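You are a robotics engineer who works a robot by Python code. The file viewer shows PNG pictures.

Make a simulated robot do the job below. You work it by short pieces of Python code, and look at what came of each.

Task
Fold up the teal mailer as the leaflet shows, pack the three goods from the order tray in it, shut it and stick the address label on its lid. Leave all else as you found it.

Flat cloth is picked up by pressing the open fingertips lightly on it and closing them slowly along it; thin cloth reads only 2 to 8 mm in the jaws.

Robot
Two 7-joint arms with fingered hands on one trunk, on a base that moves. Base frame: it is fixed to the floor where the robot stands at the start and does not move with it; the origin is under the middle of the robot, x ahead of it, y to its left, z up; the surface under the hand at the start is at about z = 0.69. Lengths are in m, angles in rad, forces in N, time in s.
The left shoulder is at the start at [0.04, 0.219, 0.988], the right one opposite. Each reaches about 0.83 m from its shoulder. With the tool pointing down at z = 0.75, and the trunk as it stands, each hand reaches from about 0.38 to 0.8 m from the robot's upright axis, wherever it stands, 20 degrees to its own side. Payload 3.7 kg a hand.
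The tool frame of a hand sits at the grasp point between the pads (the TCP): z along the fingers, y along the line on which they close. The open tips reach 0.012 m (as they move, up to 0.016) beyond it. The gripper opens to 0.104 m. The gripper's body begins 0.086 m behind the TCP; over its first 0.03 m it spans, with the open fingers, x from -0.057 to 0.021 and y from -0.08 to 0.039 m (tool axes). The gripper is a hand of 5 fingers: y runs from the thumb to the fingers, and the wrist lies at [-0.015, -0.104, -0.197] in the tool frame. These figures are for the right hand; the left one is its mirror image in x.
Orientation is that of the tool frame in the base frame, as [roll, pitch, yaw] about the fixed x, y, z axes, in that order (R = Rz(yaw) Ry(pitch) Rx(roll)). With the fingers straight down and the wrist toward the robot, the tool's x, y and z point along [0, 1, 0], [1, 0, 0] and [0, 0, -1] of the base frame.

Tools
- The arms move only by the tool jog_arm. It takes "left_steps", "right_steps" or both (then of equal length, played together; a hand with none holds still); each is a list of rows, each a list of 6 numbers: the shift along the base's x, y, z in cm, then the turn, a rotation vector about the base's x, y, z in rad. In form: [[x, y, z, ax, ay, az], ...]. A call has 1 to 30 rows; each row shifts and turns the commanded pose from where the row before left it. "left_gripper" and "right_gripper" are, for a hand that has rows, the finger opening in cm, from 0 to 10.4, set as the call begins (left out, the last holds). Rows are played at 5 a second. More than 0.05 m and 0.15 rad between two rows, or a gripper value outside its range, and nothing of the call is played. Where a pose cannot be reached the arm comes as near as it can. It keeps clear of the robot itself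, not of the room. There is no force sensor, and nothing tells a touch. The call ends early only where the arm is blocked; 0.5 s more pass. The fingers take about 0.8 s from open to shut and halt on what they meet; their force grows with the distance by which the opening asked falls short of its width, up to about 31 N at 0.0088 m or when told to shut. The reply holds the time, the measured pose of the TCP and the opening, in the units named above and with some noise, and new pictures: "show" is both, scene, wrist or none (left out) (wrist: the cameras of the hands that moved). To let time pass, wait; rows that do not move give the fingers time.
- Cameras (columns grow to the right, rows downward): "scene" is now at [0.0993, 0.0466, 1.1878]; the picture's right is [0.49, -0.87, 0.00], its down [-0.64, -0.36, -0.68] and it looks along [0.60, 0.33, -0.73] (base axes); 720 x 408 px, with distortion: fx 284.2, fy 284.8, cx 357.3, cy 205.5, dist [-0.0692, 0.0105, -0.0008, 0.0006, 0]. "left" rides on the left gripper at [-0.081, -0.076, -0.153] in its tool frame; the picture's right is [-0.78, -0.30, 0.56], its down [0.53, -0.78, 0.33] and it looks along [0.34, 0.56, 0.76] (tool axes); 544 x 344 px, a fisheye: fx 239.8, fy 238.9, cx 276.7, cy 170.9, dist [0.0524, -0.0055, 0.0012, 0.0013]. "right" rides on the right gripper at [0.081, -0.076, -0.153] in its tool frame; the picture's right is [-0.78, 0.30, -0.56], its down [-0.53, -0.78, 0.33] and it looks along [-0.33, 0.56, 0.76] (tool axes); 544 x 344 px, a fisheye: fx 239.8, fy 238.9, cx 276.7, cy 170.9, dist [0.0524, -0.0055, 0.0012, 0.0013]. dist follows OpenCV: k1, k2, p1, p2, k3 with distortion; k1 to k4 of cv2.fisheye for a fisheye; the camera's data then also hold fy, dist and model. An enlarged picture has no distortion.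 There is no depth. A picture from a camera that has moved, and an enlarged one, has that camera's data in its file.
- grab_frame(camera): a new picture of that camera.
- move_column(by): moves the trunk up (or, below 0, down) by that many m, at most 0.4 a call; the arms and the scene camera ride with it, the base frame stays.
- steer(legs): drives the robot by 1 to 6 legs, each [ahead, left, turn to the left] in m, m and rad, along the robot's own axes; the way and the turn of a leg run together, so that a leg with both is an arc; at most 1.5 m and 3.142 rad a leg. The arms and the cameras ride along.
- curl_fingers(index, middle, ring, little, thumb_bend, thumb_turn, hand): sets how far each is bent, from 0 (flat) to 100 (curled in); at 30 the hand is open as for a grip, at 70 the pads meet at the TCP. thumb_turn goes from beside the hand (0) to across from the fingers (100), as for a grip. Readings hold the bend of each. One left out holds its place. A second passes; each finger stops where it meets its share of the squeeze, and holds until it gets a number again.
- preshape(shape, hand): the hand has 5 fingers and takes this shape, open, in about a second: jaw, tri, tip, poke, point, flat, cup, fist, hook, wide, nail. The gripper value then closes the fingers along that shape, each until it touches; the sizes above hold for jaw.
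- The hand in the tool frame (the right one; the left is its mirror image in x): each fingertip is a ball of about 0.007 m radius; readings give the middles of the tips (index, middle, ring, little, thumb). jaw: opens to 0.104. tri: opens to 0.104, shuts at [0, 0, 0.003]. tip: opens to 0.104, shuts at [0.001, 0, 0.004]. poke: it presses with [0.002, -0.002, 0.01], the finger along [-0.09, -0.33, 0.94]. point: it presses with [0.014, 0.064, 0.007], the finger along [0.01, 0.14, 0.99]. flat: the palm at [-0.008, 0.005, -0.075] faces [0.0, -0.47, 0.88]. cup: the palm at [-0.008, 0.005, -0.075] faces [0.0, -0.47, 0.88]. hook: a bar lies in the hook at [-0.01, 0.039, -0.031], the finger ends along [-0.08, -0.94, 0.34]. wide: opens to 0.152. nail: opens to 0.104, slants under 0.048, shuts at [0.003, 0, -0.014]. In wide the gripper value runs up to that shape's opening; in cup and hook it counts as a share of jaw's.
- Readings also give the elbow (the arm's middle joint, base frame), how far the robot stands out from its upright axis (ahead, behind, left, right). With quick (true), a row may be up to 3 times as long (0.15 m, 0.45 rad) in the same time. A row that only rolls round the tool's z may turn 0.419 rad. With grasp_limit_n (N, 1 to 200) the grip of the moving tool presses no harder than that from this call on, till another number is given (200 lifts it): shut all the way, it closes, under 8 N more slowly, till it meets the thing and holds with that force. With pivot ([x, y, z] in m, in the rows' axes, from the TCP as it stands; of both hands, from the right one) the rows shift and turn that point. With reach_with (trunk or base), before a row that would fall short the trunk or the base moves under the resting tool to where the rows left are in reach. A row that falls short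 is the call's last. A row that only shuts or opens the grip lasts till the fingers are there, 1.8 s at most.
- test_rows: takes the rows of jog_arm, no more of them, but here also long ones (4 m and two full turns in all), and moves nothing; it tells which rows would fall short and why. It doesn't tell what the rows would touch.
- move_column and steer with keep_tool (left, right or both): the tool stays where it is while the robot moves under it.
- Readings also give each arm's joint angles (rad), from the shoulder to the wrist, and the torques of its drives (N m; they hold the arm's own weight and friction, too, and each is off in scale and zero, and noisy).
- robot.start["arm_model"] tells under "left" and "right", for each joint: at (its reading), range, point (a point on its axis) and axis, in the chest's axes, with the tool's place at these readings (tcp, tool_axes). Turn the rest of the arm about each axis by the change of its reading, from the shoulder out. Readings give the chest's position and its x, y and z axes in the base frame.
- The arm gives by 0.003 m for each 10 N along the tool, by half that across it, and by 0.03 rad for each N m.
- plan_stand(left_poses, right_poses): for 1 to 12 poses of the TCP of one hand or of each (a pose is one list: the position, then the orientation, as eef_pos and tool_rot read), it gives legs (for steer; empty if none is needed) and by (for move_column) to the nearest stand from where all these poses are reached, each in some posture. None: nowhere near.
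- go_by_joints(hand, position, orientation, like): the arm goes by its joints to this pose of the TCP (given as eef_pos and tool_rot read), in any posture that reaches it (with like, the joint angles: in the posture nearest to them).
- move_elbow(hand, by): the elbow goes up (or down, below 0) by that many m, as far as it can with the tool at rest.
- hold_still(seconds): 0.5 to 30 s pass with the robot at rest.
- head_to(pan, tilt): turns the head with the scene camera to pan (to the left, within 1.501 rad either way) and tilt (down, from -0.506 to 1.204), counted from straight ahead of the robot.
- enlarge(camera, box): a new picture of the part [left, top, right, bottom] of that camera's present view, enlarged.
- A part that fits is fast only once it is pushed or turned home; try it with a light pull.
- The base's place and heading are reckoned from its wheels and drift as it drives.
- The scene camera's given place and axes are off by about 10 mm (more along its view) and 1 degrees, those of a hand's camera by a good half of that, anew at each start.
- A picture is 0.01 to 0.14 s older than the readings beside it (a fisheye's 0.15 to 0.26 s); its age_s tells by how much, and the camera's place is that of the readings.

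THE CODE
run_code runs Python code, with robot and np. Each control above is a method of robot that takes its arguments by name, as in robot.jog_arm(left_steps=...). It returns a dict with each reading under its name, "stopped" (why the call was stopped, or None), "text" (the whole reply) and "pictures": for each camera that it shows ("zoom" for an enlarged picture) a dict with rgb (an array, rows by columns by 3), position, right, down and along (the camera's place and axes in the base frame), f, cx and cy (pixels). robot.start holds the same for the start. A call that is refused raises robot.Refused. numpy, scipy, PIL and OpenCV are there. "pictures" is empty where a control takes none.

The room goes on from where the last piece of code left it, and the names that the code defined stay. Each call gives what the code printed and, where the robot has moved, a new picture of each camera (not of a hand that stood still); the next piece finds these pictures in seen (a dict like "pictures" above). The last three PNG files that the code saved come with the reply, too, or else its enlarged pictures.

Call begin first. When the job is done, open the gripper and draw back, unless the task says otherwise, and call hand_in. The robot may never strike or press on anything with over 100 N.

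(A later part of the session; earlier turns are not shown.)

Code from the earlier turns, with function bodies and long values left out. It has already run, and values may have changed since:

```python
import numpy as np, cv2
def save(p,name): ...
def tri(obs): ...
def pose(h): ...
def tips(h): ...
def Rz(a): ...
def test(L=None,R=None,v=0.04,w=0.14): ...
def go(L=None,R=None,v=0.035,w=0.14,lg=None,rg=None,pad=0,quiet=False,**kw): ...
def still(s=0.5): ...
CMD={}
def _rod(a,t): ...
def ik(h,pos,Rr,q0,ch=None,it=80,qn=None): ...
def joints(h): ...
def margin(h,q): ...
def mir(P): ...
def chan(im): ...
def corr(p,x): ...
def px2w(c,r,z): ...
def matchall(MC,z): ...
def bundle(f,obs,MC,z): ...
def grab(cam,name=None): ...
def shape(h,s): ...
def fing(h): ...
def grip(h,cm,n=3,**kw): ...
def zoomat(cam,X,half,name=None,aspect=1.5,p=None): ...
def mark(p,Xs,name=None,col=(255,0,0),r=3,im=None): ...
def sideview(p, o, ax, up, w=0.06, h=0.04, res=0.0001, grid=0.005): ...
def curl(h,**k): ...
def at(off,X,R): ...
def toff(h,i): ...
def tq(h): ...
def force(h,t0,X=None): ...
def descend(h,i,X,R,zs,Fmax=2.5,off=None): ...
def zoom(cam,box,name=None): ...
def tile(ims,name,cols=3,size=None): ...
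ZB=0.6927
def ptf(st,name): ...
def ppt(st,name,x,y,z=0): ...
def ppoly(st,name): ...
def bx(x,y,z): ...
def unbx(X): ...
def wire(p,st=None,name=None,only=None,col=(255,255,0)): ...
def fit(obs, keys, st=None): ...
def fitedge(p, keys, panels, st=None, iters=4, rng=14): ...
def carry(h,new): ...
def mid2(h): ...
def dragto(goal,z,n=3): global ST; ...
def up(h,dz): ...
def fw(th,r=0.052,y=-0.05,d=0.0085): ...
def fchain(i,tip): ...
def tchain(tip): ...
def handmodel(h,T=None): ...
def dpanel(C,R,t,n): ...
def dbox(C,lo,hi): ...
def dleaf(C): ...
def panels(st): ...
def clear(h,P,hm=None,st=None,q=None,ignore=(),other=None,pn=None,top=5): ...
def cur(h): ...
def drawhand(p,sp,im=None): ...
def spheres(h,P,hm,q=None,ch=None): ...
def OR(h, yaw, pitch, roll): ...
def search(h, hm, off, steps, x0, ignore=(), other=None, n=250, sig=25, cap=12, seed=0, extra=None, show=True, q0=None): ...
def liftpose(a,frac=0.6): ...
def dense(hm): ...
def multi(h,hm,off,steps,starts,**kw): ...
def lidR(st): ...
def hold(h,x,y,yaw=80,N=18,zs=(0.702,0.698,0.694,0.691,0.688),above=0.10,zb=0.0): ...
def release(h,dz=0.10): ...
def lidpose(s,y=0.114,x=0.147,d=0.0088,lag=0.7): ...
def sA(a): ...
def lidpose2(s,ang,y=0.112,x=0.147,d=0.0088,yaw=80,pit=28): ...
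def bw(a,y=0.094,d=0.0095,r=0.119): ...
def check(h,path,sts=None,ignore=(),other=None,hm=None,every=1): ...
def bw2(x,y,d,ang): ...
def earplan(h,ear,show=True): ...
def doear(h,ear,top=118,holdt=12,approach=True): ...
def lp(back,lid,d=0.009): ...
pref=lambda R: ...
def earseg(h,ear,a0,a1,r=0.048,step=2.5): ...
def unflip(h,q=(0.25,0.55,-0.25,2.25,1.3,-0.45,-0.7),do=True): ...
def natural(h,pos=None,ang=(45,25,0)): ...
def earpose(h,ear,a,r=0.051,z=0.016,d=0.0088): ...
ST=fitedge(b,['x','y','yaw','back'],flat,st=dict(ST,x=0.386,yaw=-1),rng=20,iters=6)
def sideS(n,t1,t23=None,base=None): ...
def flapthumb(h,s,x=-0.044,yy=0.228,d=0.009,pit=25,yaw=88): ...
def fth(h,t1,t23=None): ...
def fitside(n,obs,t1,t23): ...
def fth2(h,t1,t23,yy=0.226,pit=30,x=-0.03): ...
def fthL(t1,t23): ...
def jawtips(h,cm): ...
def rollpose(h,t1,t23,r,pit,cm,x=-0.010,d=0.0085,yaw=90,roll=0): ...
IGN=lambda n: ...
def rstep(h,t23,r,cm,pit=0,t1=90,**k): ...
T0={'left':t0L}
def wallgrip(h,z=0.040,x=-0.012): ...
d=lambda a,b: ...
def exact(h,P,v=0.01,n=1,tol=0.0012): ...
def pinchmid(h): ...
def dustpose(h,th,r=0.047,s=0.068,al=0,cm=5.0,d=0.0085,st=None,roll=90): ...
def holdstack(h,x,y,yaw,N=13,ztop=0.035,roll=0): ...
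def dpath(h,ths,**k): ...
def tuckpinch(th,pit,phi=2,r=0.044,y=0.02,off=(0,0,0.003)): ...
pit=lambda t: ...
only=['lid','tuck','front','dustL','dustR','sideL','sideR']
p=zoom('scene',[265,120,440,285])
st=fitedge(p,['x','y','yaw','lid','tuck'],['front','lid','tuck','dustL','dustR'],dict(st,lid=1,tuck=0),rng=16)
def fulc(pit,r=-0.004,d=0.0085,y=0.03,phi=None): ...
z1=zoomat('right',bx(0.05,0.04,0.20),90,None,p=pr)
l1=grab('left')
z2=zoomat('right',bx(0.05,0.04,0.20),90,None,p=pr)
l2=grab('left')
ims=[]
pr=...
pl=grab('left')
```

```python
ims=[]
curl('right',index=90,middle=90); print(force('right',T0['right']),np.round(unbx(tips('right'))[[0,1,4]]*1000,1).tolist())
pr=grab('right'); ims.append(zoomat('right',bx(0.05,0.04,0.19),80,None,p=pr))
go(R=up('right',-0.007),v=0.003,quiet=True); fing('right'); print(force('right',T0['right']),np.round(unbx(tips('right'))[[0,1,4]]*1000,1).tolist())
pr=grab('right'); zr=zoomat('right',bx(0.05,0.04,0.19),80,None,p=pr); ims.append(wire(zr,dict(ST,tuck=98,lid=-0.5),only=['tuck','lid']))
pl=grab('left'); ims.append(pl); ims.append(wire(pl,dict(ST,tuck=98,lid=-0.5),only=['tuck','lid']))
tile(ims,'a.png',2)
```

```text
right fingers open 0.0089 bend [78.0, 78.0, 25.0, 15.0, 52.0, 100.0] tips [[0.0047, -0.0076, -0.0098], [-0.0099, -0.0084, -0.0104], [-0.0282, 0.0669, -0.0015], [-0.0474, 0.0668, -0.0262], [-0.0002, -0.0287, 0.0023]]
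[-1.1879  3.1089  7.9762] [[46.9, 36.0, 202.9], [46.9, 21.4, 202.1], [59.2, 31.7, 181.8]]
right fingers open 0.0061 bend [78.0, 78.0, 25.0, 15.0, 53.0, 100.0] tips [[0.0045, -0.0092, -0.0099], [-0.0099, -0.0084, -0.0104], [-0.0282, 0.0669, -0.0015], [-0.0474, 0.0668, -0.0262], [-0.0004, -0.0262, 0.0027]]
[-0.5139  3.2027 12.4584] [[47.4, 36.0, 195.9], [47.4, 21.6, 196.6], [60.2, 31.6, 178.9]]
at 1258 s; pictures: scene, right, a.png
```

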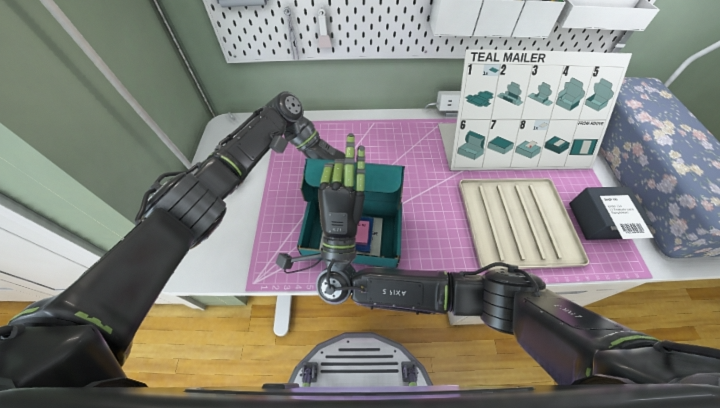

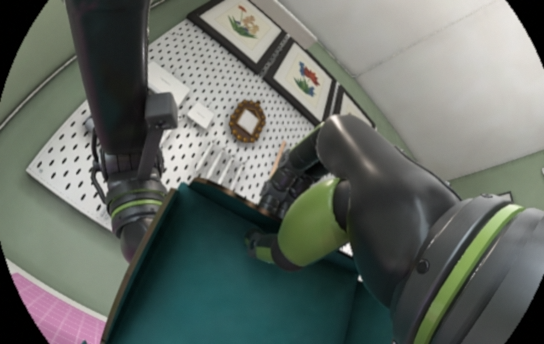

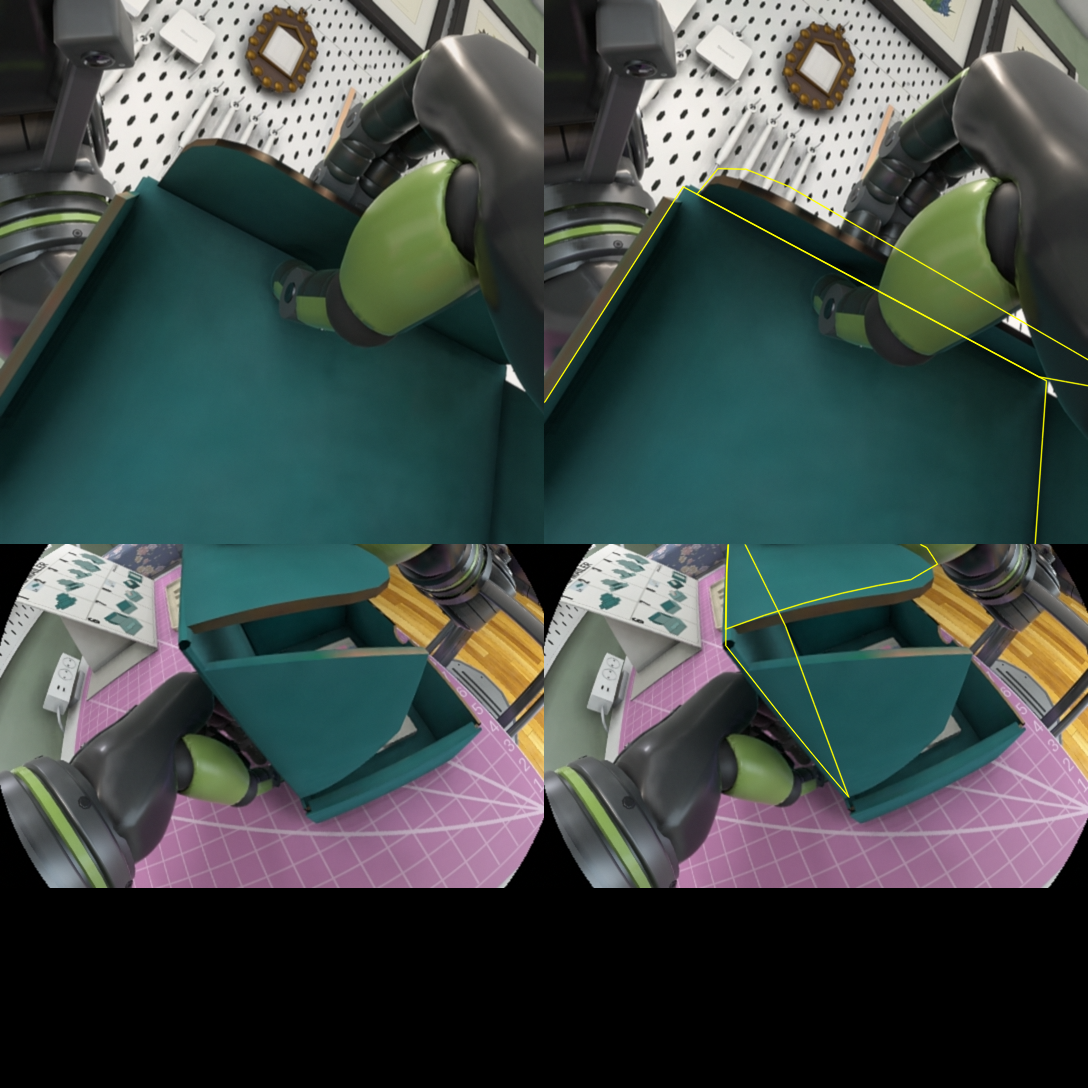

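```python
still(3)
curl('right',index=40,middle=40,thumb_bend=45); still(0.5)
P=CMD['right']; ex=Rz(ST['yaw']).apply([1,0,0])
go(R=(P[0]-ex*0.08+[0,0,0.008],P[1]),v=0.015,quiet=True)
go(R=[(CMD['right'][0]+[0.0,-0.03,0.04],Rz(-3)*OR('right',0,60,0))],v=0.02,quiet=True); print(joints('right'))
pr=grab('right'); zr=zoomat('right',bx(0.05,0.03,0.17),80,None,p=pr); pl=grab('left')
tile([wire(zr,dict(ST,tuck=75,lid=0.5),only=['tuck','lid']),wire(pl,dict(ST,tuck=75,lid=0.5),only=['tuck','lid'])],'a.png',2)
```

```text
right fingers open 0.0676 bend [43.0, 46.0, 25.0, 15.0, 46.0, 99.0] tips [[0.0051, 0.0417, 0.0036], [-0.0112, 0.0368, 0.0036], [-0.0282, 0.0669, -0.0015], [-0.0474, 0.0668, -0.0262], [0.0004, -0.0397, 0.0021]]
[ 0.414  0.173 -1.421  2.19  -1.237 -1.632  1.1  ]
at 1266 s; pictures: scene, right, a.png
```

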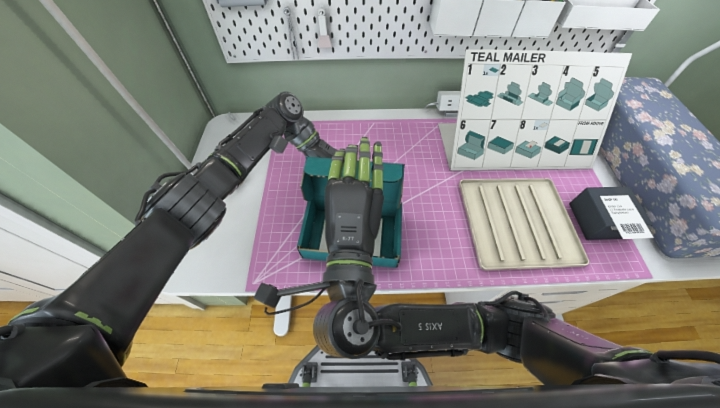

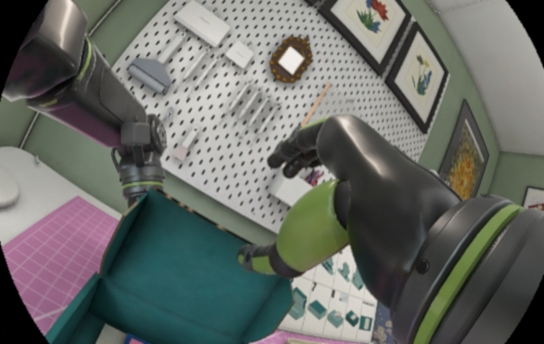

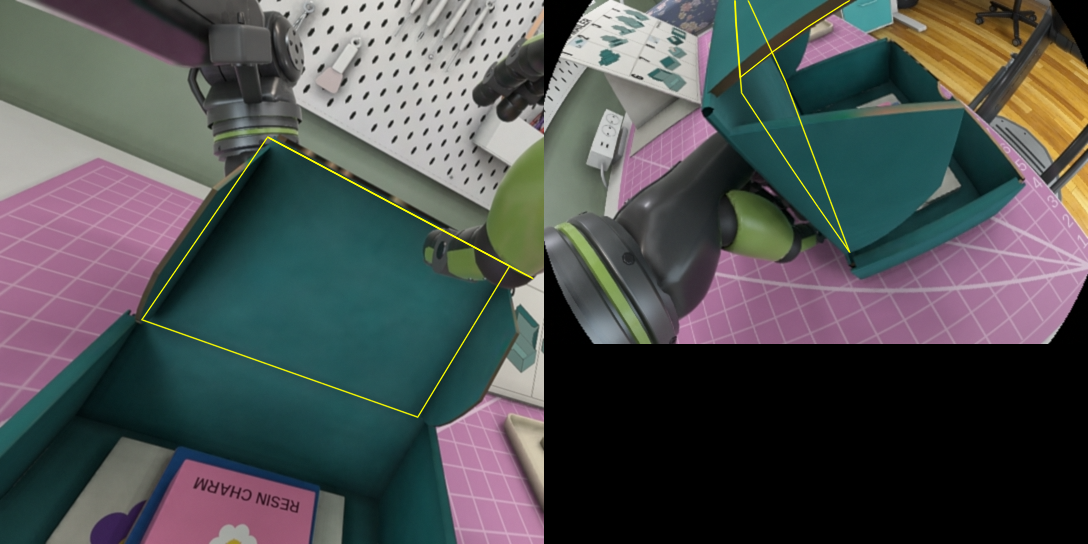

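```python
go(R=[(bx(0.03,-0.10,0.285),OR('right',5,40,0)),(bx(0.09,-0.19,0.28),OR('right',10,30,0))],v=0.025,quiet=True)
shape('right','jaw'); grip('right',3.2,n=2); hmR=dense(handmodel('right')); oT=toff('right',4)
p=zoom('scene',[265,120,440,285])
st=fitedge(p,['x','y','yaw','lid'],['front','lid','dustL','dustR'],dict(ST,lid=-1,tuck=78),rng=8)
im=wire(p,st,'a.png',only=only); save(p,'b.png')
```

```text
['right hand out of reach, approached as far as the arm can: row 4 (row 4: joint 4 at its end (1 is at the shoulder); short by 0.005 m and 0.017 rad)']
Traceback (most recent call last):
  File "code200", line 1, in <module>
    go(R=[(bx(0.03,-0.10,0.285),OR('right',5,40,0)),(bx(0.09,-0.19,0.28),OR('right',10,30,0))],v=0.025,quiet=True)
    ~~^^^^^^^^^^^^^^^^^^^^^^^^^^^^^^^^^^^^^^^^^^^^^^^^^^^^^^^^^^^^^^^^^^^^^^^^^^^^^^^^^^^^^^^^^^^^^^^^^^^^^^^^^^^^
RuntimeError: move stopped
at 1268 s; pictures: scene, right
```

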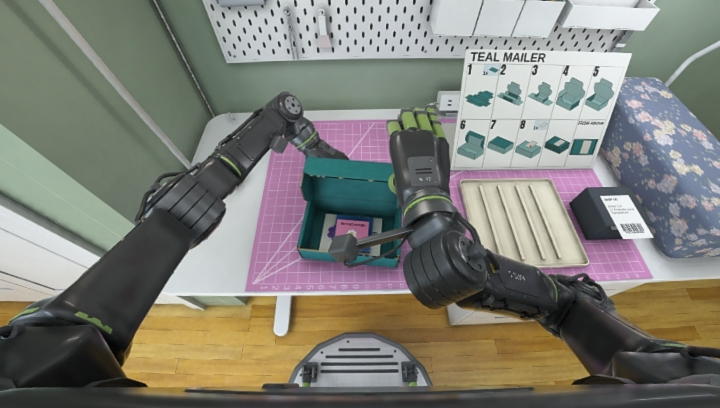

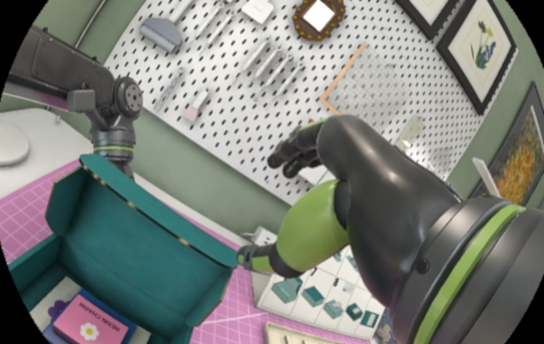

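```python
print(clear('right',pose('right'),st=dict(ST,tuck=78),top=2))
grip('right',3.2,n=3); hmR=dense(handmodel('right')); oT=toff('right',4)
p=zoom('scene',[280,135,420,280]); pr=grab('right'); zr=zoomat('right',bx(0.03,0.0,0.15),85,None,p=pr)
st=fitedge(p,['x','y','yaw','lid'],['front','lid','dustL','sideL'],dict(ST,lid=-1,tuck=78),rng=8)
wire(p,st,'a.png',only=only); save(p,'b.png'); tile([zr,wire(zr,st,only=only)],'c.png',2)
```

```text
[(36.8, 'thumbtip', 'tuck'), (74.8, 'thumbtip', 'dustR')]
right jaw open 0.032 bend [58.0, 58.0, 58.0, 57.0, 58.0, 100.0] tips [[0.0067, 0.0236, 0.0041], [-0.011, 0.0233, 0.0043], [-0.028, 0.023, 0.0001], [-0.0422, 0.026, -0.0114], [-0.0003, -0.0241, 0.0031]]
{'x': 0.4821, 'y': 0.0147, 'yaw': -6.5, 'lid': -3.0} n 113 med px 0.5
at 1269 s; pictures: scene, right, a.png, b.png, c.png
```

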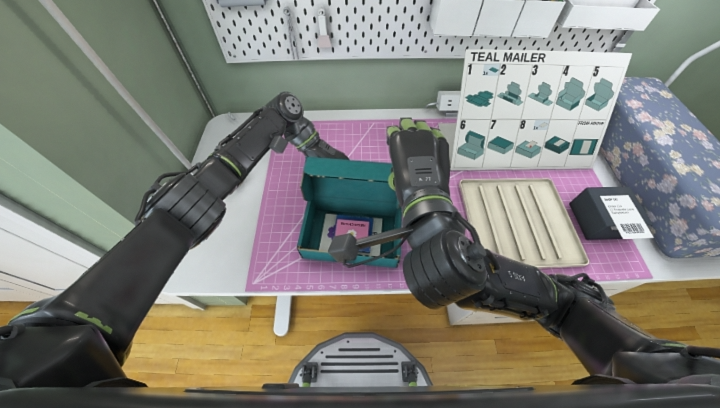

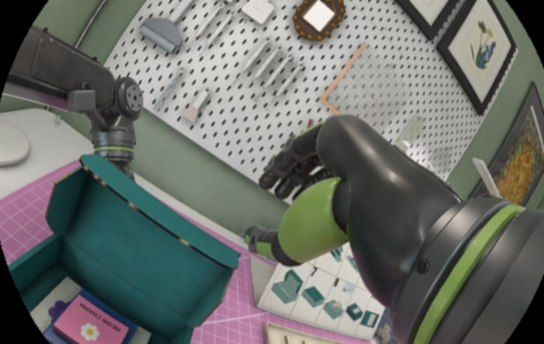

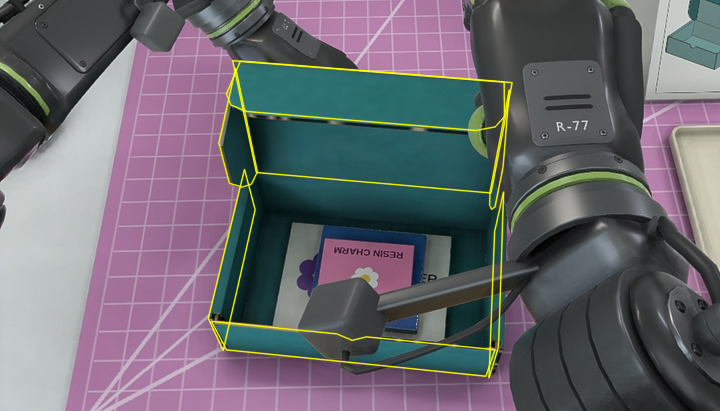

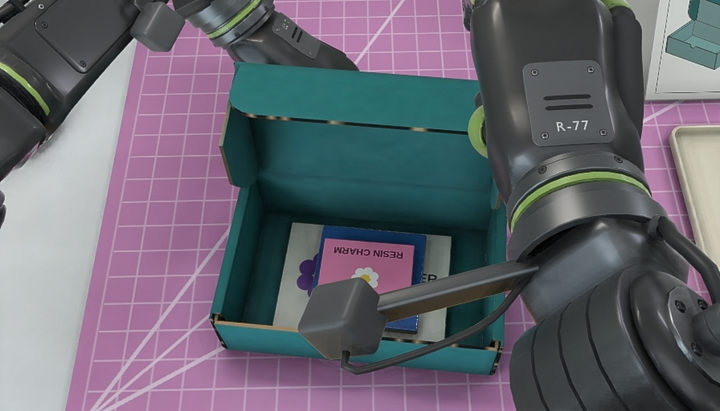

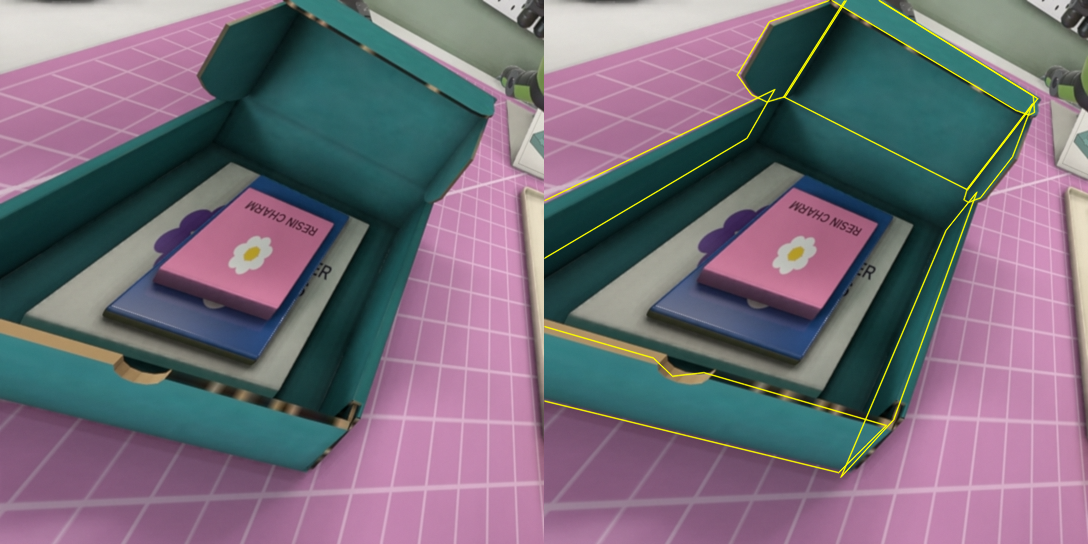

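```python
ST.update(st,y=0.0137,lid=-2.5,tuck=79)
def closep(phi,th,r,pit,y=0.035,d=0.0085):
    return at(oT,ppt(dict(ST,lid=phi,tuck=th),'tuck',0.2585+r,y,-d),Rz(ST['yaw']+4)*OR('right',0,pit,0))
CP=[(-2.5,79,.041,24),(-1,86,.041,24),(8,91,.040,26),(20,94,.039,30),(35,98,.038,37),(48,102,.036,43),(56,106,.035,47),(62,108,.034,50),(66,108,.034,52),(70,106,.034,53)]
P0=closep(*CP[0],d=0.025); path=[closep(*c) for c in CP]
W=[(bx(0.06,-0.05,0.275),Rz(-3)*OR('right',0,32,0)),P0]
check('right',W+path,[ST]*2+[dict(ST,lid=c[0],tuck=c[1]) for c in CP],other=cur('left'),ignore=[('thumbtip','tuck')]); print(test(R=W+path)[:300])
```

```text
0 [(49.1, 'thumb', 'tuck'), (65.9, 'thumbtip', 'lid'), (83.9, 'thumbtip', 'dustR')] 0.0 mg 0.17 j4 2.3
1 [(18.9, 'thumb', 'tuck'), (39.5, 'thumbtip', 'lid'), (65.1, 'cam', 'otherhand')] 0.0 mg 0.17 j4 2.0
2 [(4.5, 'thumb', 'tuck'), (28.1, 'middletip', 'lid'), (56.0, 'cam', 'otherhand')] 0.0 mg 0.2 j4 2.0
3 [(7.1, 'thumb', 'tuck'), (22.0, 'middletip', 'lid'), (52.4, 'cam', 'otherhand')] 0.0 mg 0.2 j4 2.01
4 [(10.6, 'thumb', 'tuck'), (13.5, 'middletip', 'lid'), (45.5, 'cam', 'otherhand')] 0.0 mg 0.19 j4 2.05
5 [(6.4, 'middletip', 'lid'), (6.4, 'middletip', 'tuck'), (46.5, 'cam', 'otherhand')] 0.0 mg 0.2 j4 2.08
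6 [(0.9, 'indextip', 'lid'), (0.9, 'indextip', 'tuck'), (45.3, 'indextip', 'dustL')] 0.0 mg 0.23 j4 2.06
7 [(1.6, 'indextip', 'lid'), (2.3, 'indextip', 'tuck'), (44.6, 'indextip', 'dustL')] 0.0 mg 0.26 j4 1.99
8 [(2.1, 'indextip', 'lid'), (5.6, 'ringtip', 'tuck'), (31.5, 'thumbtip', 'front')] 0.0 mg 0.28 j4 1.92
9 [(2.7, 'indextip', 'lid'), (8.2, 'ringtip', 'tuck'), (18.4, 'thumbtip', 'front')] 0.0 mg 0.29 j4 1.85
10 [(2.3, 'indextip', 'lid'), (9.1, 'ringtip', 'tuck'), (9.6, 'thumbtip', 'front')] 0.0 mg 0.29 j4 1.81
11 [(1.2, 'thumbtip', 'front'), (1.6, 'indextip', 'lid'), (9.5, 'ringtip', 'tuck')] 0.0 mg 0.29 j4 1.77
every row is in reach
right fingertips at the last pose, as now bent (base frame): [[0.351, 0.716, 0.803], [0.353, 0.7, 0.803], [0.352, 0.682, 0.805], [0.346, 0.667, 0.815], [0.323, 0.707, 0.766]]
at 1269 s; pictures: scene
```

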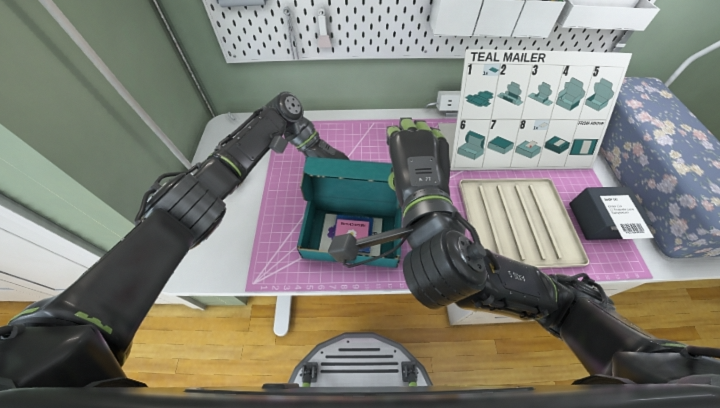

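```python
CP=[(-2.5,79,.041,24),(-1,86,.041,24),(8,91,.040,27),(20,94,.039,33),(35,98,.038,41),(48,102,.036,47),(56,106,.035,50),(62,108,.034,53),(66,108,.034,54),(70,106,.034,54)]
path=[closep(*c) for c in CP]
go(R=W,v=0.025,quiet=True); still(); T0['right']=tq('right')
go(R=path[:3],v=0.005,w=0.05); print(force('right',T0['right']),unbx(tips('right'))[[0,4]]); l1=grab('left')
go(R=path[3:5],v=0.006,w=0.05); print(force('right',T0['right']),unbx(tips('right'))[[0,4]]); l2=grab('left')
pr=grab('right'); zr=zoomat('right',bx(0.0,0.03,0.11),100,None,p=pr); s=dict(ST,lid=35,tuck=98)
tile([wire(l1,dict(ST,lid=8,tuck=91),only=only),wire(l2,s,only=only),zr,wire(zr,s,only=only)],'a.png',2)
```

```text
right pos [0.5155 0.0468 0.9009] err mm [ 1.9 -0.3  1.6] rot err [-0.001  0.006  0.   ] open 0.0319
[ 0.5508 -0.3435  3.3254] [[0.0519 0.0449 0.2151]
 [0.0094 0.0349 0.1946]]
right pos [0.4609 0.0515 0.8606] err mm [-0.2 -1.2  0.9] rot err [-0.005  0.    -0.001] open 0.0322
[6.873  2.3253 1.4677] [[-0.0053  0.0434  0.1803]
 [-0.0414  0.0337  0.1498]]
at 1277 s; pictures: scene, right, a.png
```

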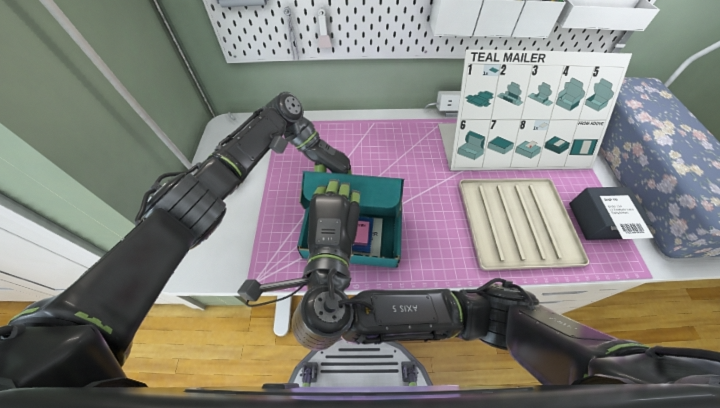

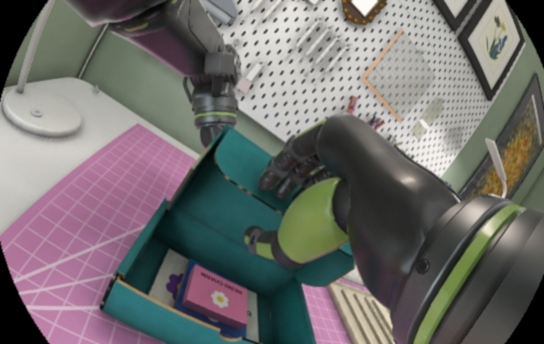

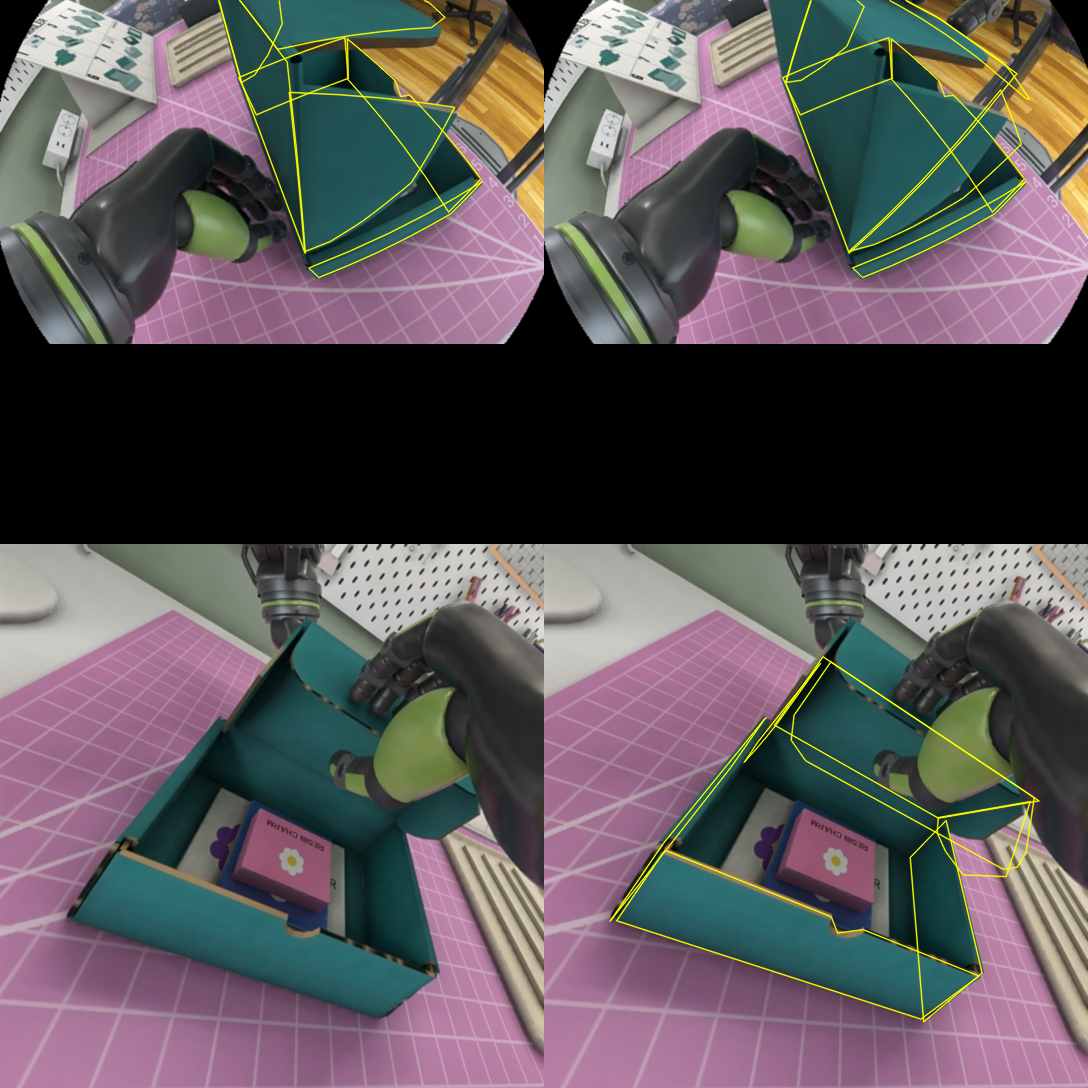

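```python
obs=[(zr,(308,76),'lid',0.2585,0.0975),(l2,(339,50),'lid',0.2585,0.095),(l2,(463,120),'dustL',0.233,0.1505),(zr,(321,153),'tuck',0.3155,0.060),(zr,(68,373),'base',-0.0675,0.1085),(zr,(386,474),'base',-0.0675,-0.106),(l2,(346,39),'front',-0.1295,-0.105)]
st=fit(obs,['lid','tuck'],dict(ST,lid=14,tuck=100))
oI=(toff('right',0)+toff('right',1))/2; R_,t_=ptf(st,'tuck'); print('fingers on tuck',R_.inv().apply((tips('right')[0]+tips('right')[1])/2-t_)-[0.2585,0,0])
def rfin(phi,th,r,pit,y=0.035,d=0.0085): return at(oI,ppt(dict(ST,lid=phi,tuck=th),'tuck',0.2585+r,y,-d),Rz(ST['yaw']+4)*OR('right',0,pit,0))
oi=toff('left',0)
def lpush(phi,s=0.095,y=0.05,d=0.0085,roll=20): return at(oi,ppt(dict(ST,lid=phi),'lid',0.129+s,y,-d),Rz(ST['yaw'])*OR('left',90,0,roll))
hmL=dense(handmodel('left')); qL=joints('left'); qR=joints('right')
for phi,th,r,pt in [(14,100,.04,41),(25,98,.038,42),(38,97,.036,43),(52,96,.034,44)]:
    s=dict(ST,lid=phi,tuck=th); PL=lpush(phi); PR=rfin(phi,th,r,pt); qL,e=ik('left',*PL,qL,qn=qL); qR,e2=ik('right',*PR,qR,qn=qR)
    print(phi,'L',clear('left',PL,hmL,st=s,q=qL,other=spheres('right',PR,hmR,qR),ignore=[('indextip','lid')],top=3),round(margin('left',qL).min(),2),'\n    R',clear('right',PR,hmR,st=s,q=qR,ignore=[(f+'tip','tuck') for f in ('index','middle','ring')],top=3),round(margin('right',qR).min(),2))
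```

```text
{'lid': 13.0, 'tuck': 103.5} res mm [2.  0.9 2.6 2.6 1.8 6.3 1.1]
fingers on tuck [ 0.0416  0.0345 -0.0112]
14 L [(5.1, 'thumbtip', 'lid'), (12.3, 'thumb', 'dustL'), (14.6, 'index', 'tuck')] 0.29 
    R [(14.4, 'middle', 'tuck'), (28.7, 'middle', 'lid'), (50.1, 'indextip', 'dustL')] 0.23
25 L [(4.3, 'thumbtip', 'lid'), (14.2, 'thumb', 'dustL'), (19.4, 'index', 'tuck')] 0.31 
    R [(12.8, 'middle', 'tuck'), (24.6, 'middle', 'lid'), (50.4, 'indextip', 'dustL')] 0.22
38 L [(3.2, 'thumbtip', 'lid'), (15.2, 'thumbtip', 'dustL'), (23.5, 'index', 'tuck')] 0.33 
    R [(10.2, 'middle', 'tuck'), (19.7, 'middle', 'lid'), (43.2, 'thumbtip', 'front')] 0.21
52 L [(1.9, 'thumbtip', 'lid'), (15.5, 'thumbtip', 'dustL'), (26.5, 'indextip', 'tuck')] 0.36 
    R [(6.9, 'middle', 'tuck'), (14.6, 'middle', 'lid'), (26.4, 'thumbtip', 'front')] 0.22
at 1277 s; pictures: none, as the robot has not moved
```

```python
RB=CMD['left'][1]
W=[(CMD['left'][0]+[0.012,0,0.01],RB),at(oi,bx(0.08,0.05,0.155),RB),lpush(13,d=0.011)]
check('left',W,[st]*3,other=cur('right'))
go(L=W[:2],v=0.02,quiet=True); go(L=W[2],v=0.008); still(); T0['left']=tq('left')
seq=[(14,102,.0415,41),(20,100,.0405,41.5),(26,99,.0395,42),(32,98,.0385,42.5),(38,97,.0375,43)]
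go(L=[lpush(c[0]) for c in seq],R=[rfin(*c) for c in seq],v=0.006,w=0.05); print(force('left',T0['left']),force('right',T0['right']))
pr=grab('right'); zr=zoomat('right',bx(0.0,0.03,0.11),100,None,p=pr); s=dict(ST,lid=38,tuck=97); pl=grab('left'); zl=zoomat('left',bx(0.02,0.09,0.08),90,None,p=pl)
tile([zr,wire(zr,s,only=only),zl,wire(zl,s,only=only)],'a.png',2)
```

```text
0 [(12.3, 'indextip', 'back'), (13.7, 'indextip', 'lid'), (22.6, 'thumb', 'dustL')] 0.0 mg 0.41 j4 0.62
1 [(25.4, 'indextip', 'lid'), (36.8, 'thumbtip', 'dustL'), (40.4, 'index', 'tuck')] 0.0 mg 0.28 j4 0.96
2 [(2.5, 'indextip', 'lid'), (14.4, 'thumb', 'dustL'), (16.3, 'index', 'tuck')] 0.0 mg 0.29 j4 1.14
left pos [0.5535 0.0643 0.8502] err mm [ 2.3 -2.1 -1.3] rot err [-0.     0.001  0.002] open 0.0055
left pos [0.512  0.0689 0.8376] err mm [ 1.8 -2.2  1.1] rot err [-0.     0.002  0.002] open 0.0037
right pos [0.4198 0.0553 0.8245] err mm [-0.8 -1.3  0.7] rot err [-0.006  0.005 -0.005] open 0.0319
[ 1.1193 -0.3801  0.915 ] [ 8.1963  2.5875 -0.0219]
at 1285 s; pictures: scene, right, left, a.png
```

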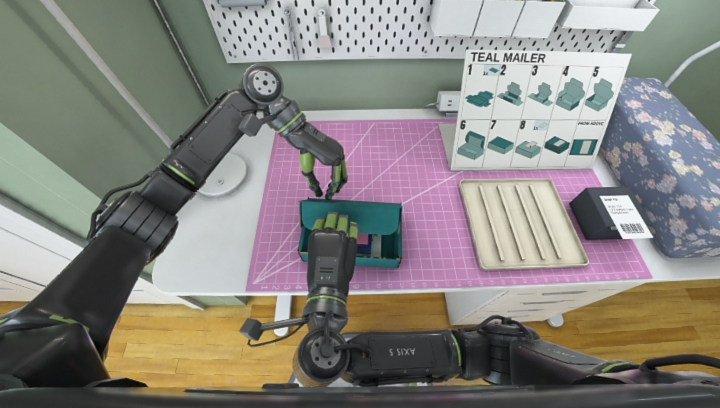

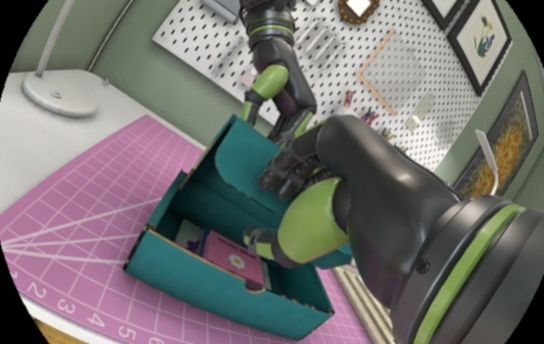

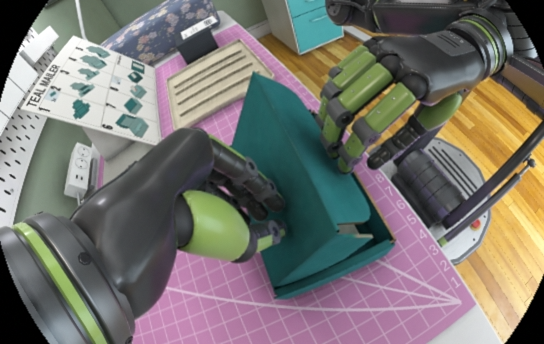

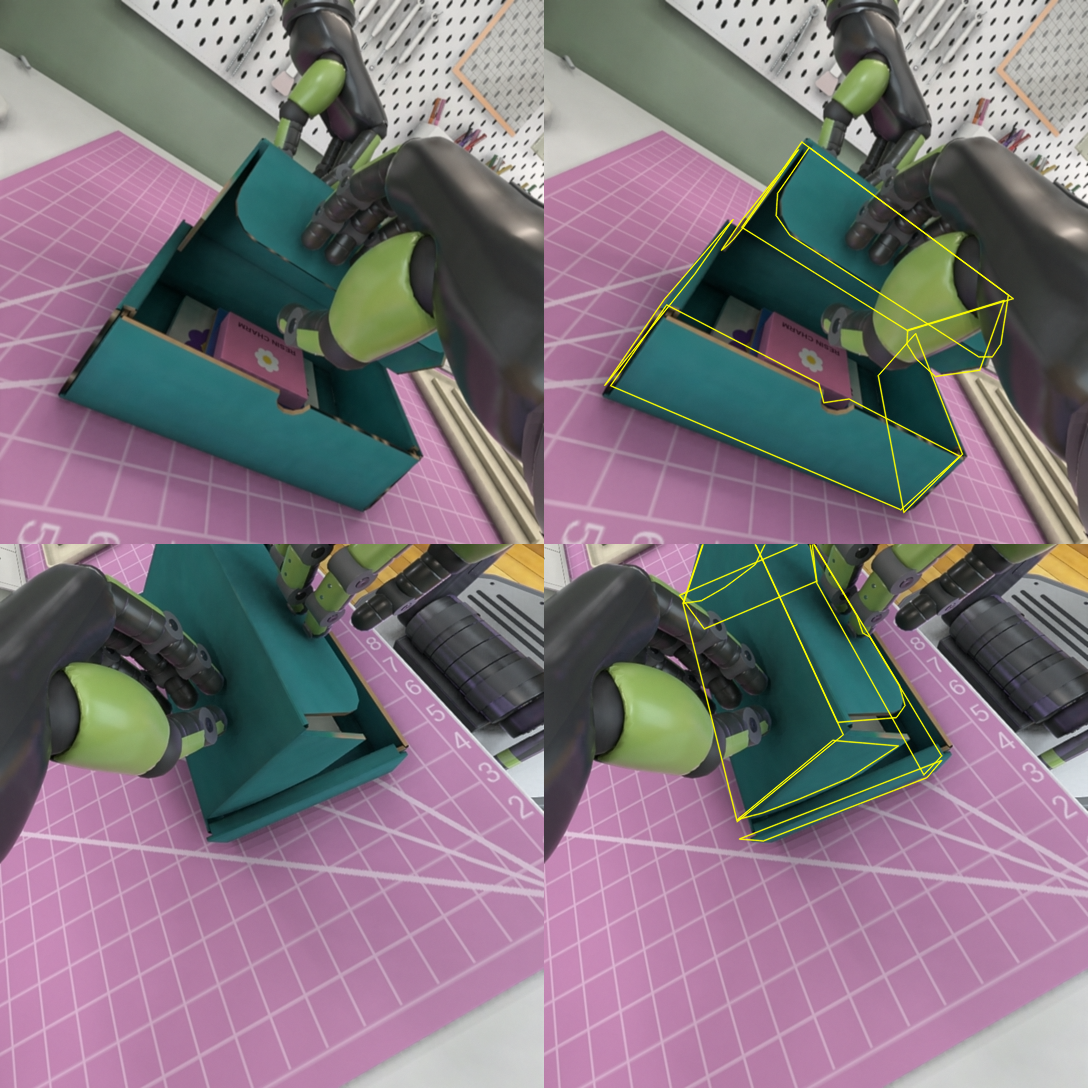

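```python
z2=zoomat('left',bx(0.0,0.1075,0.04),48,'a.png',p=pl)
z3=zoomat('right',bx(-0.02,0.1075,0.04),55,'b.png',p=pr)
p=zoom('scene',[285,185,415,280],'c.png')
```

```text
at 1285 s; pictures: a.png, b.png, c.png
```

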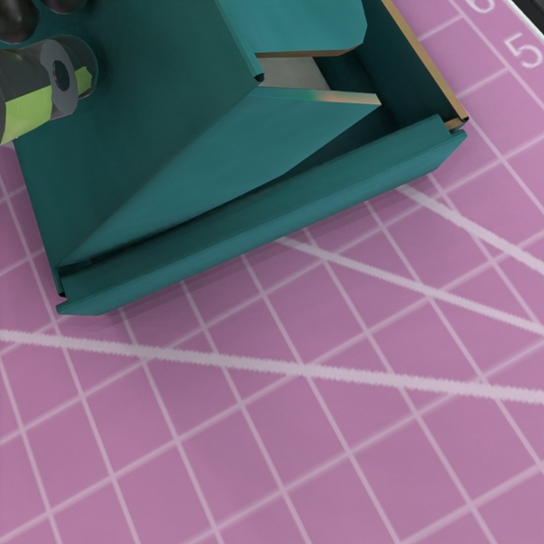

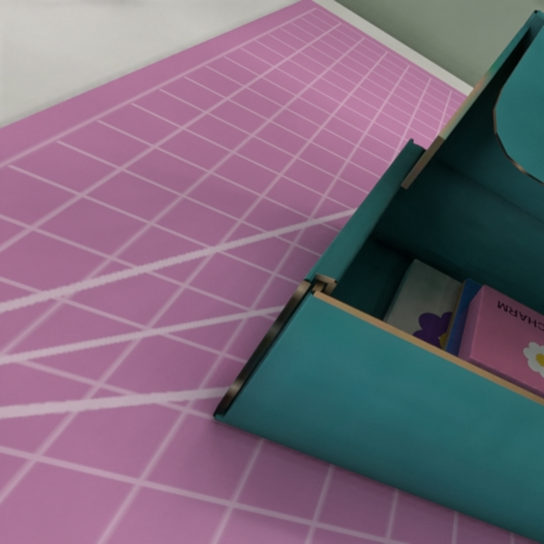

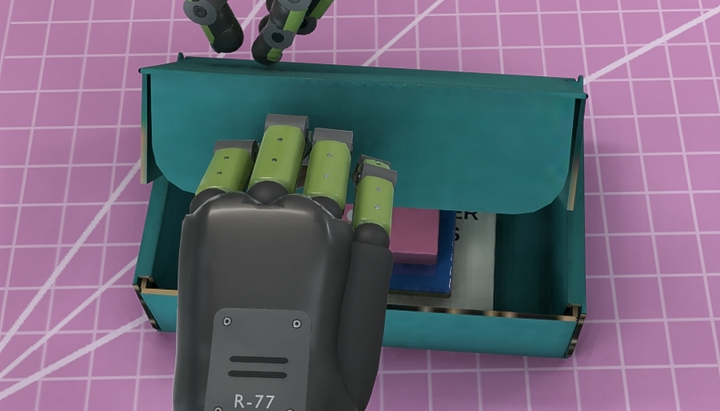

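```python
obs=[(z2,(58,310),'sideL',0.0675,0.1715),(z2,(464,132),'sideL',-0.0675,0.1715),(z2,(260,77),'lid',0.2585,0.0965),(z2,(379,99),'dustL',0.233,0.1505),(z2,(467,120),'front',-0.1295,0.105),
(z3,(215,415),'base',-0.0675,0.1085),(z3,(315,291),'front',-0.1295,0.105),(z3,(413,140),'sideL',0.0675,0.1715),(z3,(536,11),'lid',0.2585,0.0965),
(p,(566,357),'base',-0.0675,-0.106),(p,(158,330),'base',-0.0675,0.106),(p,(580,317),'front',-0.1295,-0.105),(p,(141,70),'lid',0.2585,0.0975),(p,(586,94),'lid',0.2585,-0.0975),(p,(520,213),'tuck',0.3155,-0.066)]
st=fit(obs,['x','y','yaw','lid','tuck'],dict(ST,lid=36,tuck=97))
for k,o in {'rearTopL':[(z2,(58,310)),(z3,(413,140))],'frontTopL':[(z2,(467,120)),(z3,(315,291)),(p,(142,290))]}.items():
    X,e=tri(o); print(k,X-[0,0,ZB],np.round(np.array(e)*1000,1))
```

```text
{'x': 0.4789, 'y': 0.0131, 'yaw': -4.1, 'lid': 36.1, 'tuck': 94.9} res mm [1.4 1.9 1.1 1.5 1.8 1.8 0.3 0.5 1.5 1.2 1.8 2.  1.3 1.  6.4]
rearTopL [0.554  0.1162 0.0644] [0.8 0.8]
frontTopL [0.4166 0.1232 0.063 ] [1.2 0.6 1.2]
at 1285 s; pictures: none, as the robot has not moved
```

```python
ST.update(st)
seq=[(39,98,.038,43,19),(45,100,.037,44,17),(51,102,.0365,47,15),(57,105,.036,52,13)]
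qL=joints('left'); qR=joints('right')
for c in seq+[(62,107,.0355,56,12),(66,107,.035,58,11),(69,105,.035,58,10)]:
    s=dict(ST,lid=c[0],tuck=c[1]); PL=lpush(c[0],roll=c[4]); PR=rfin(*c[:4],d=0.010); qL,e=ik('left',*PL,qL,qn=qL); qR,e2=ik('right',*PR,qR,qn=qR)
    print(c[0],'L',clear('left',PL,hmL,st=s,q=qL,other=spheres('right',PR,hmR,qR),ignore=[('indextip','lid')],top=2),'R',clear('right',PR,hmR,st=s,q=qR,ignore=[(f+'tip','tuck') for f in ('index','middle','ring')],top=2),round(margin('right',qR).min(),2),'tip',np.round(unbx(ppt(s,'tuck',0.3155,0))*1000))
go(L=[lpush(c[0],roll=c[4]) for c in seq],R=[rfin(*c[:4],d=0.010) for c in seq],v=0.005,w=0.05); print(force('left',T0['left']),force('right',T0['right']))
pr=grab('right'); zr=zoomat('right',bx(-0.04,0.06,0.08),75,None,p=pr); s=dict(ST,lid=57,tuck=105); pl=grab('left'); zl=zoomat('left',bx(-0.02,0.09,0.08),55,None,p=pl)
tile([zr,wire(zr,s,only=only),zl,wire(zl,s,only=only)],'a.png',2)
```

```text
39 L [(3.2, 'thumbtip', 'lid'), (15.2, 'thumbtip', 'dustL')] R [(11.2, 'middle', 'tuck'), (21.6, 'middle', 'lid')] 0.33 tip [-54.   0. 121.]
45 L [(2.9, 'thumbtip', 'lid'), (15.4, 'thumbtip', 'dustL')] R [(9.3, 'middle', 'tuck'), (18.7, 'middle', 'lid')] 0.34 tip [-58.   0. 107.]
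51 L [(2.5, 'thumbtip', 'lid'), (15.4, 'thumbtip', 'dustL')] R [(7.8, 'middle', 'tuck'), (16.9, 'middle', 'lid')] 0.35 tip [-60.  -0.  93.]
57 L [(2.1, 'thumbtip', 'lid'), (15.5, 'thumbtip', 'dustL')] R [(6.6, 'middle', 'tuck'), (15.3, 'thumbtip', 'front')] 0.35 tip [-60.  -0.  79.]
62 L [(1.7, 'thumbtip', 'lid'), (15.4, 'thumbtip', 'dustL')] R [(5.7, 'middle', 'tuck'), (14.3, 'middle', 'lid')] 0.34 tip [-59.   0.  67.]
66 L [(1.4, 'thumbtip', 'lid'), (15.4, 'thumbtip', 'dustL')] R [(5.1, 'middle', 'tuck'), (10.4, 'middletip', 'front')] 0.33 tip [-59.  -0.  59.]
69 L [(1.2, 'thumbtip', 'lid'), (15.3, 'thumbtip', 'dustL')] R [(3.6, 'middletip', 'front'), (4.7, 'middle', 'tuck')] 0.33 tip [-60.  -0.  52.]
left pos [0.4816 0.0699 0.8159] err mm [ 0.4 -3.4 -0.2] rot err [-0.007  0.005  0.005] open 0.0054
right pos [0.3994 0.0534 0.7791] err mm [-1.7 -1.3  0.4] rot err [-0.002 -0.001  0.   ] open 0.0323
[1.1606 0.2206 3.213 ] [10.6649  5.0947 -2.4922]
at 1288 s; pictures: scene, right, left, a.png
```

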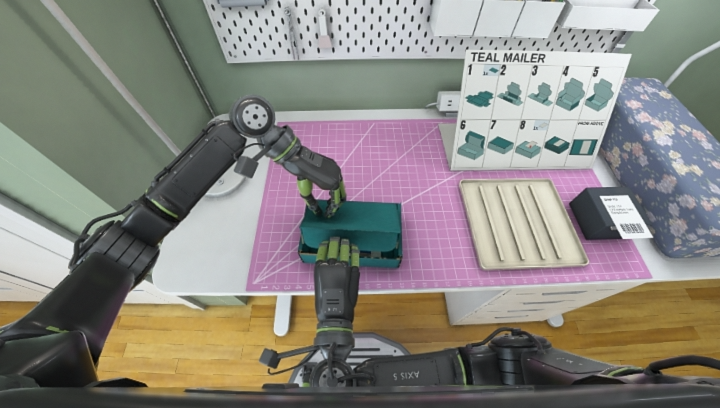

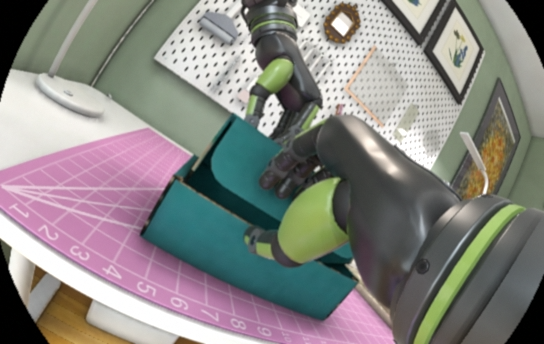

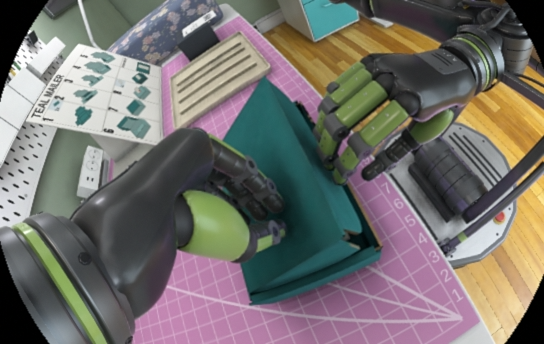

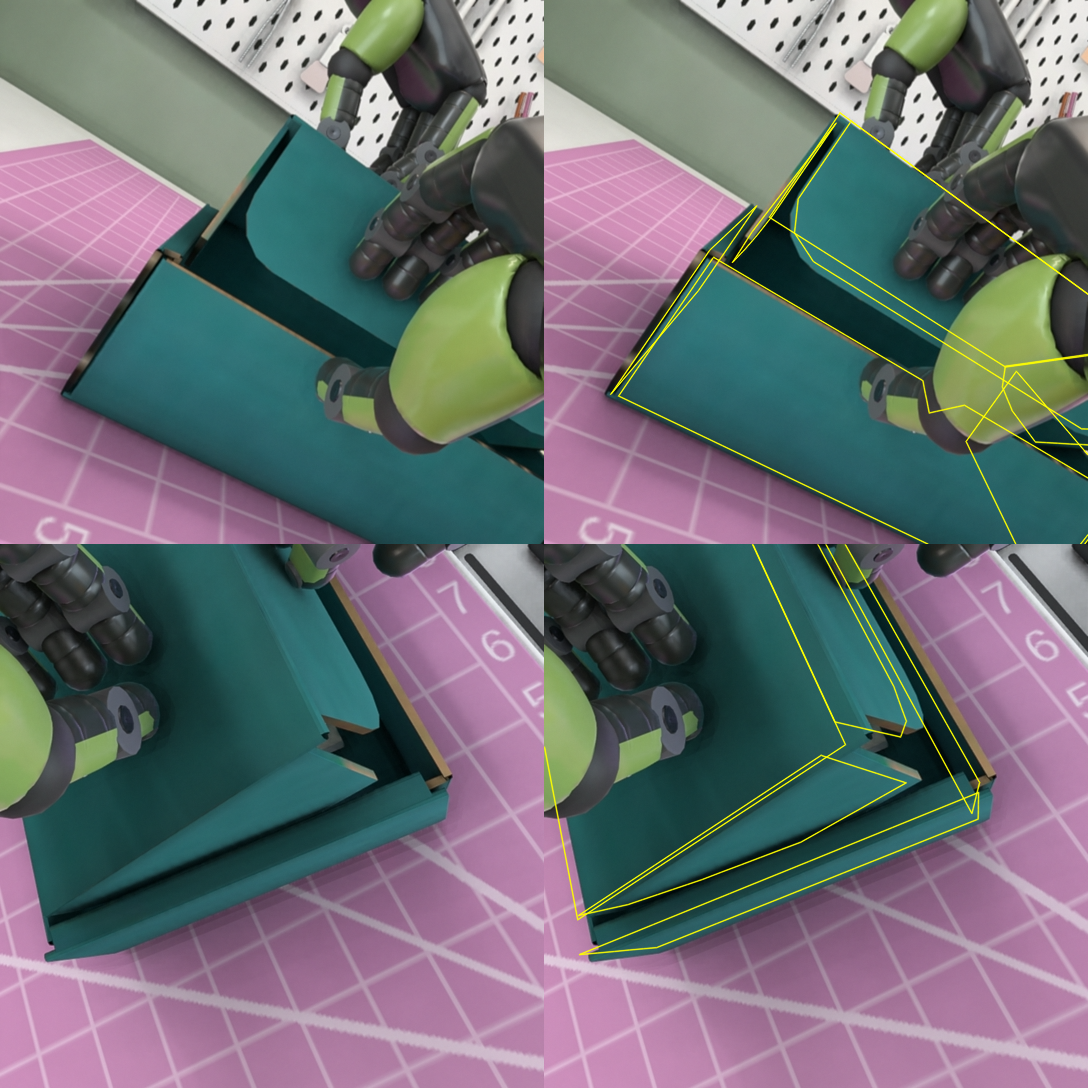

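```python
obs=[(zl,(46,413),'sideL',0.0675,0.1715),(zl,(447,272),'sideL',-0.0675,0.1715),(zl,(326,194),'lid',0.2585,0.0965),(zl,(375,233),'dustL',0.233,0.1505),(zl,(450,234),'front',-0.1295,0.105),(zl,(377,183),'tuck',0.304,0.0895),
(zr,(63,394),'base',-0.0675,0.1085),(zr,(161,258),'front',-0.1295,0.105),(zr,(208,205),'sideL',0.0675,0.1715),(zr,(293,116),'lid',0.2585,0.0965),(zr,(272,272),'tuck',0.3155,0.070)]
st=fit(obs,['x','y','lid','tuck'],dict(ST,lid=57,tuck=105)); print(unbx(tips('right'))[[0,1,4]])
ST.update(x=(st['x']+ST['x'])/2)
seq=[(60,106,.036,54,12),(63,107,.0355,56,12),(66,107,.035,58,11),(68,106,.0345,58,10)]
go(L=[lpush(c[0],roll=c[4]) for c in seq],R=[rfin(*c[:4],d=0.010) for c in seq],v=0.004,w=0.05); print(force('left',T0['left']),force('right',T0['right']))
pr=grab('right'); zr=zoomat('right',bx(-0.04,0.06,0.07),75,None,p=pr); pl=grab('left'); zl=zoomat('left',bx(-0.02,0.09,0.07),55,None,p=pl)
tile([zr,zl],'a.png',2); zoom('scene',[285,190,415,280],'c.png')
```

```text
{'x': 0.476, 'y': 0.0149, 'lid': 58.1, 'tuck': 103.5} res mm [0.7 6.2 1.1 2.  1.5 0.9 2.1 0.9 0.8 0.5 0.4]
[[-0.065   0.0425  0.1025]
 [-0.0636  0.0248  0.1031]
 [-0.0945  0.0333  0.0655]]
left pos [0.4701 0.0713 0.8023] err mm [ 0.3 -2.7  1.2] rot err [-0.005  0.002 -0.003] open 0.0049
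right pos [0.3971 0.0543 0.7536] err mm [ 0.2 -0.7  0.8] rot err [-0.002  0.005  0.001] open 0.0307
[-0.4184  0.3589  3.9306] [11.5451  3.9466 -2.1881]
at 1290 s; pictures: scene, right, left, a.png, c.png
```

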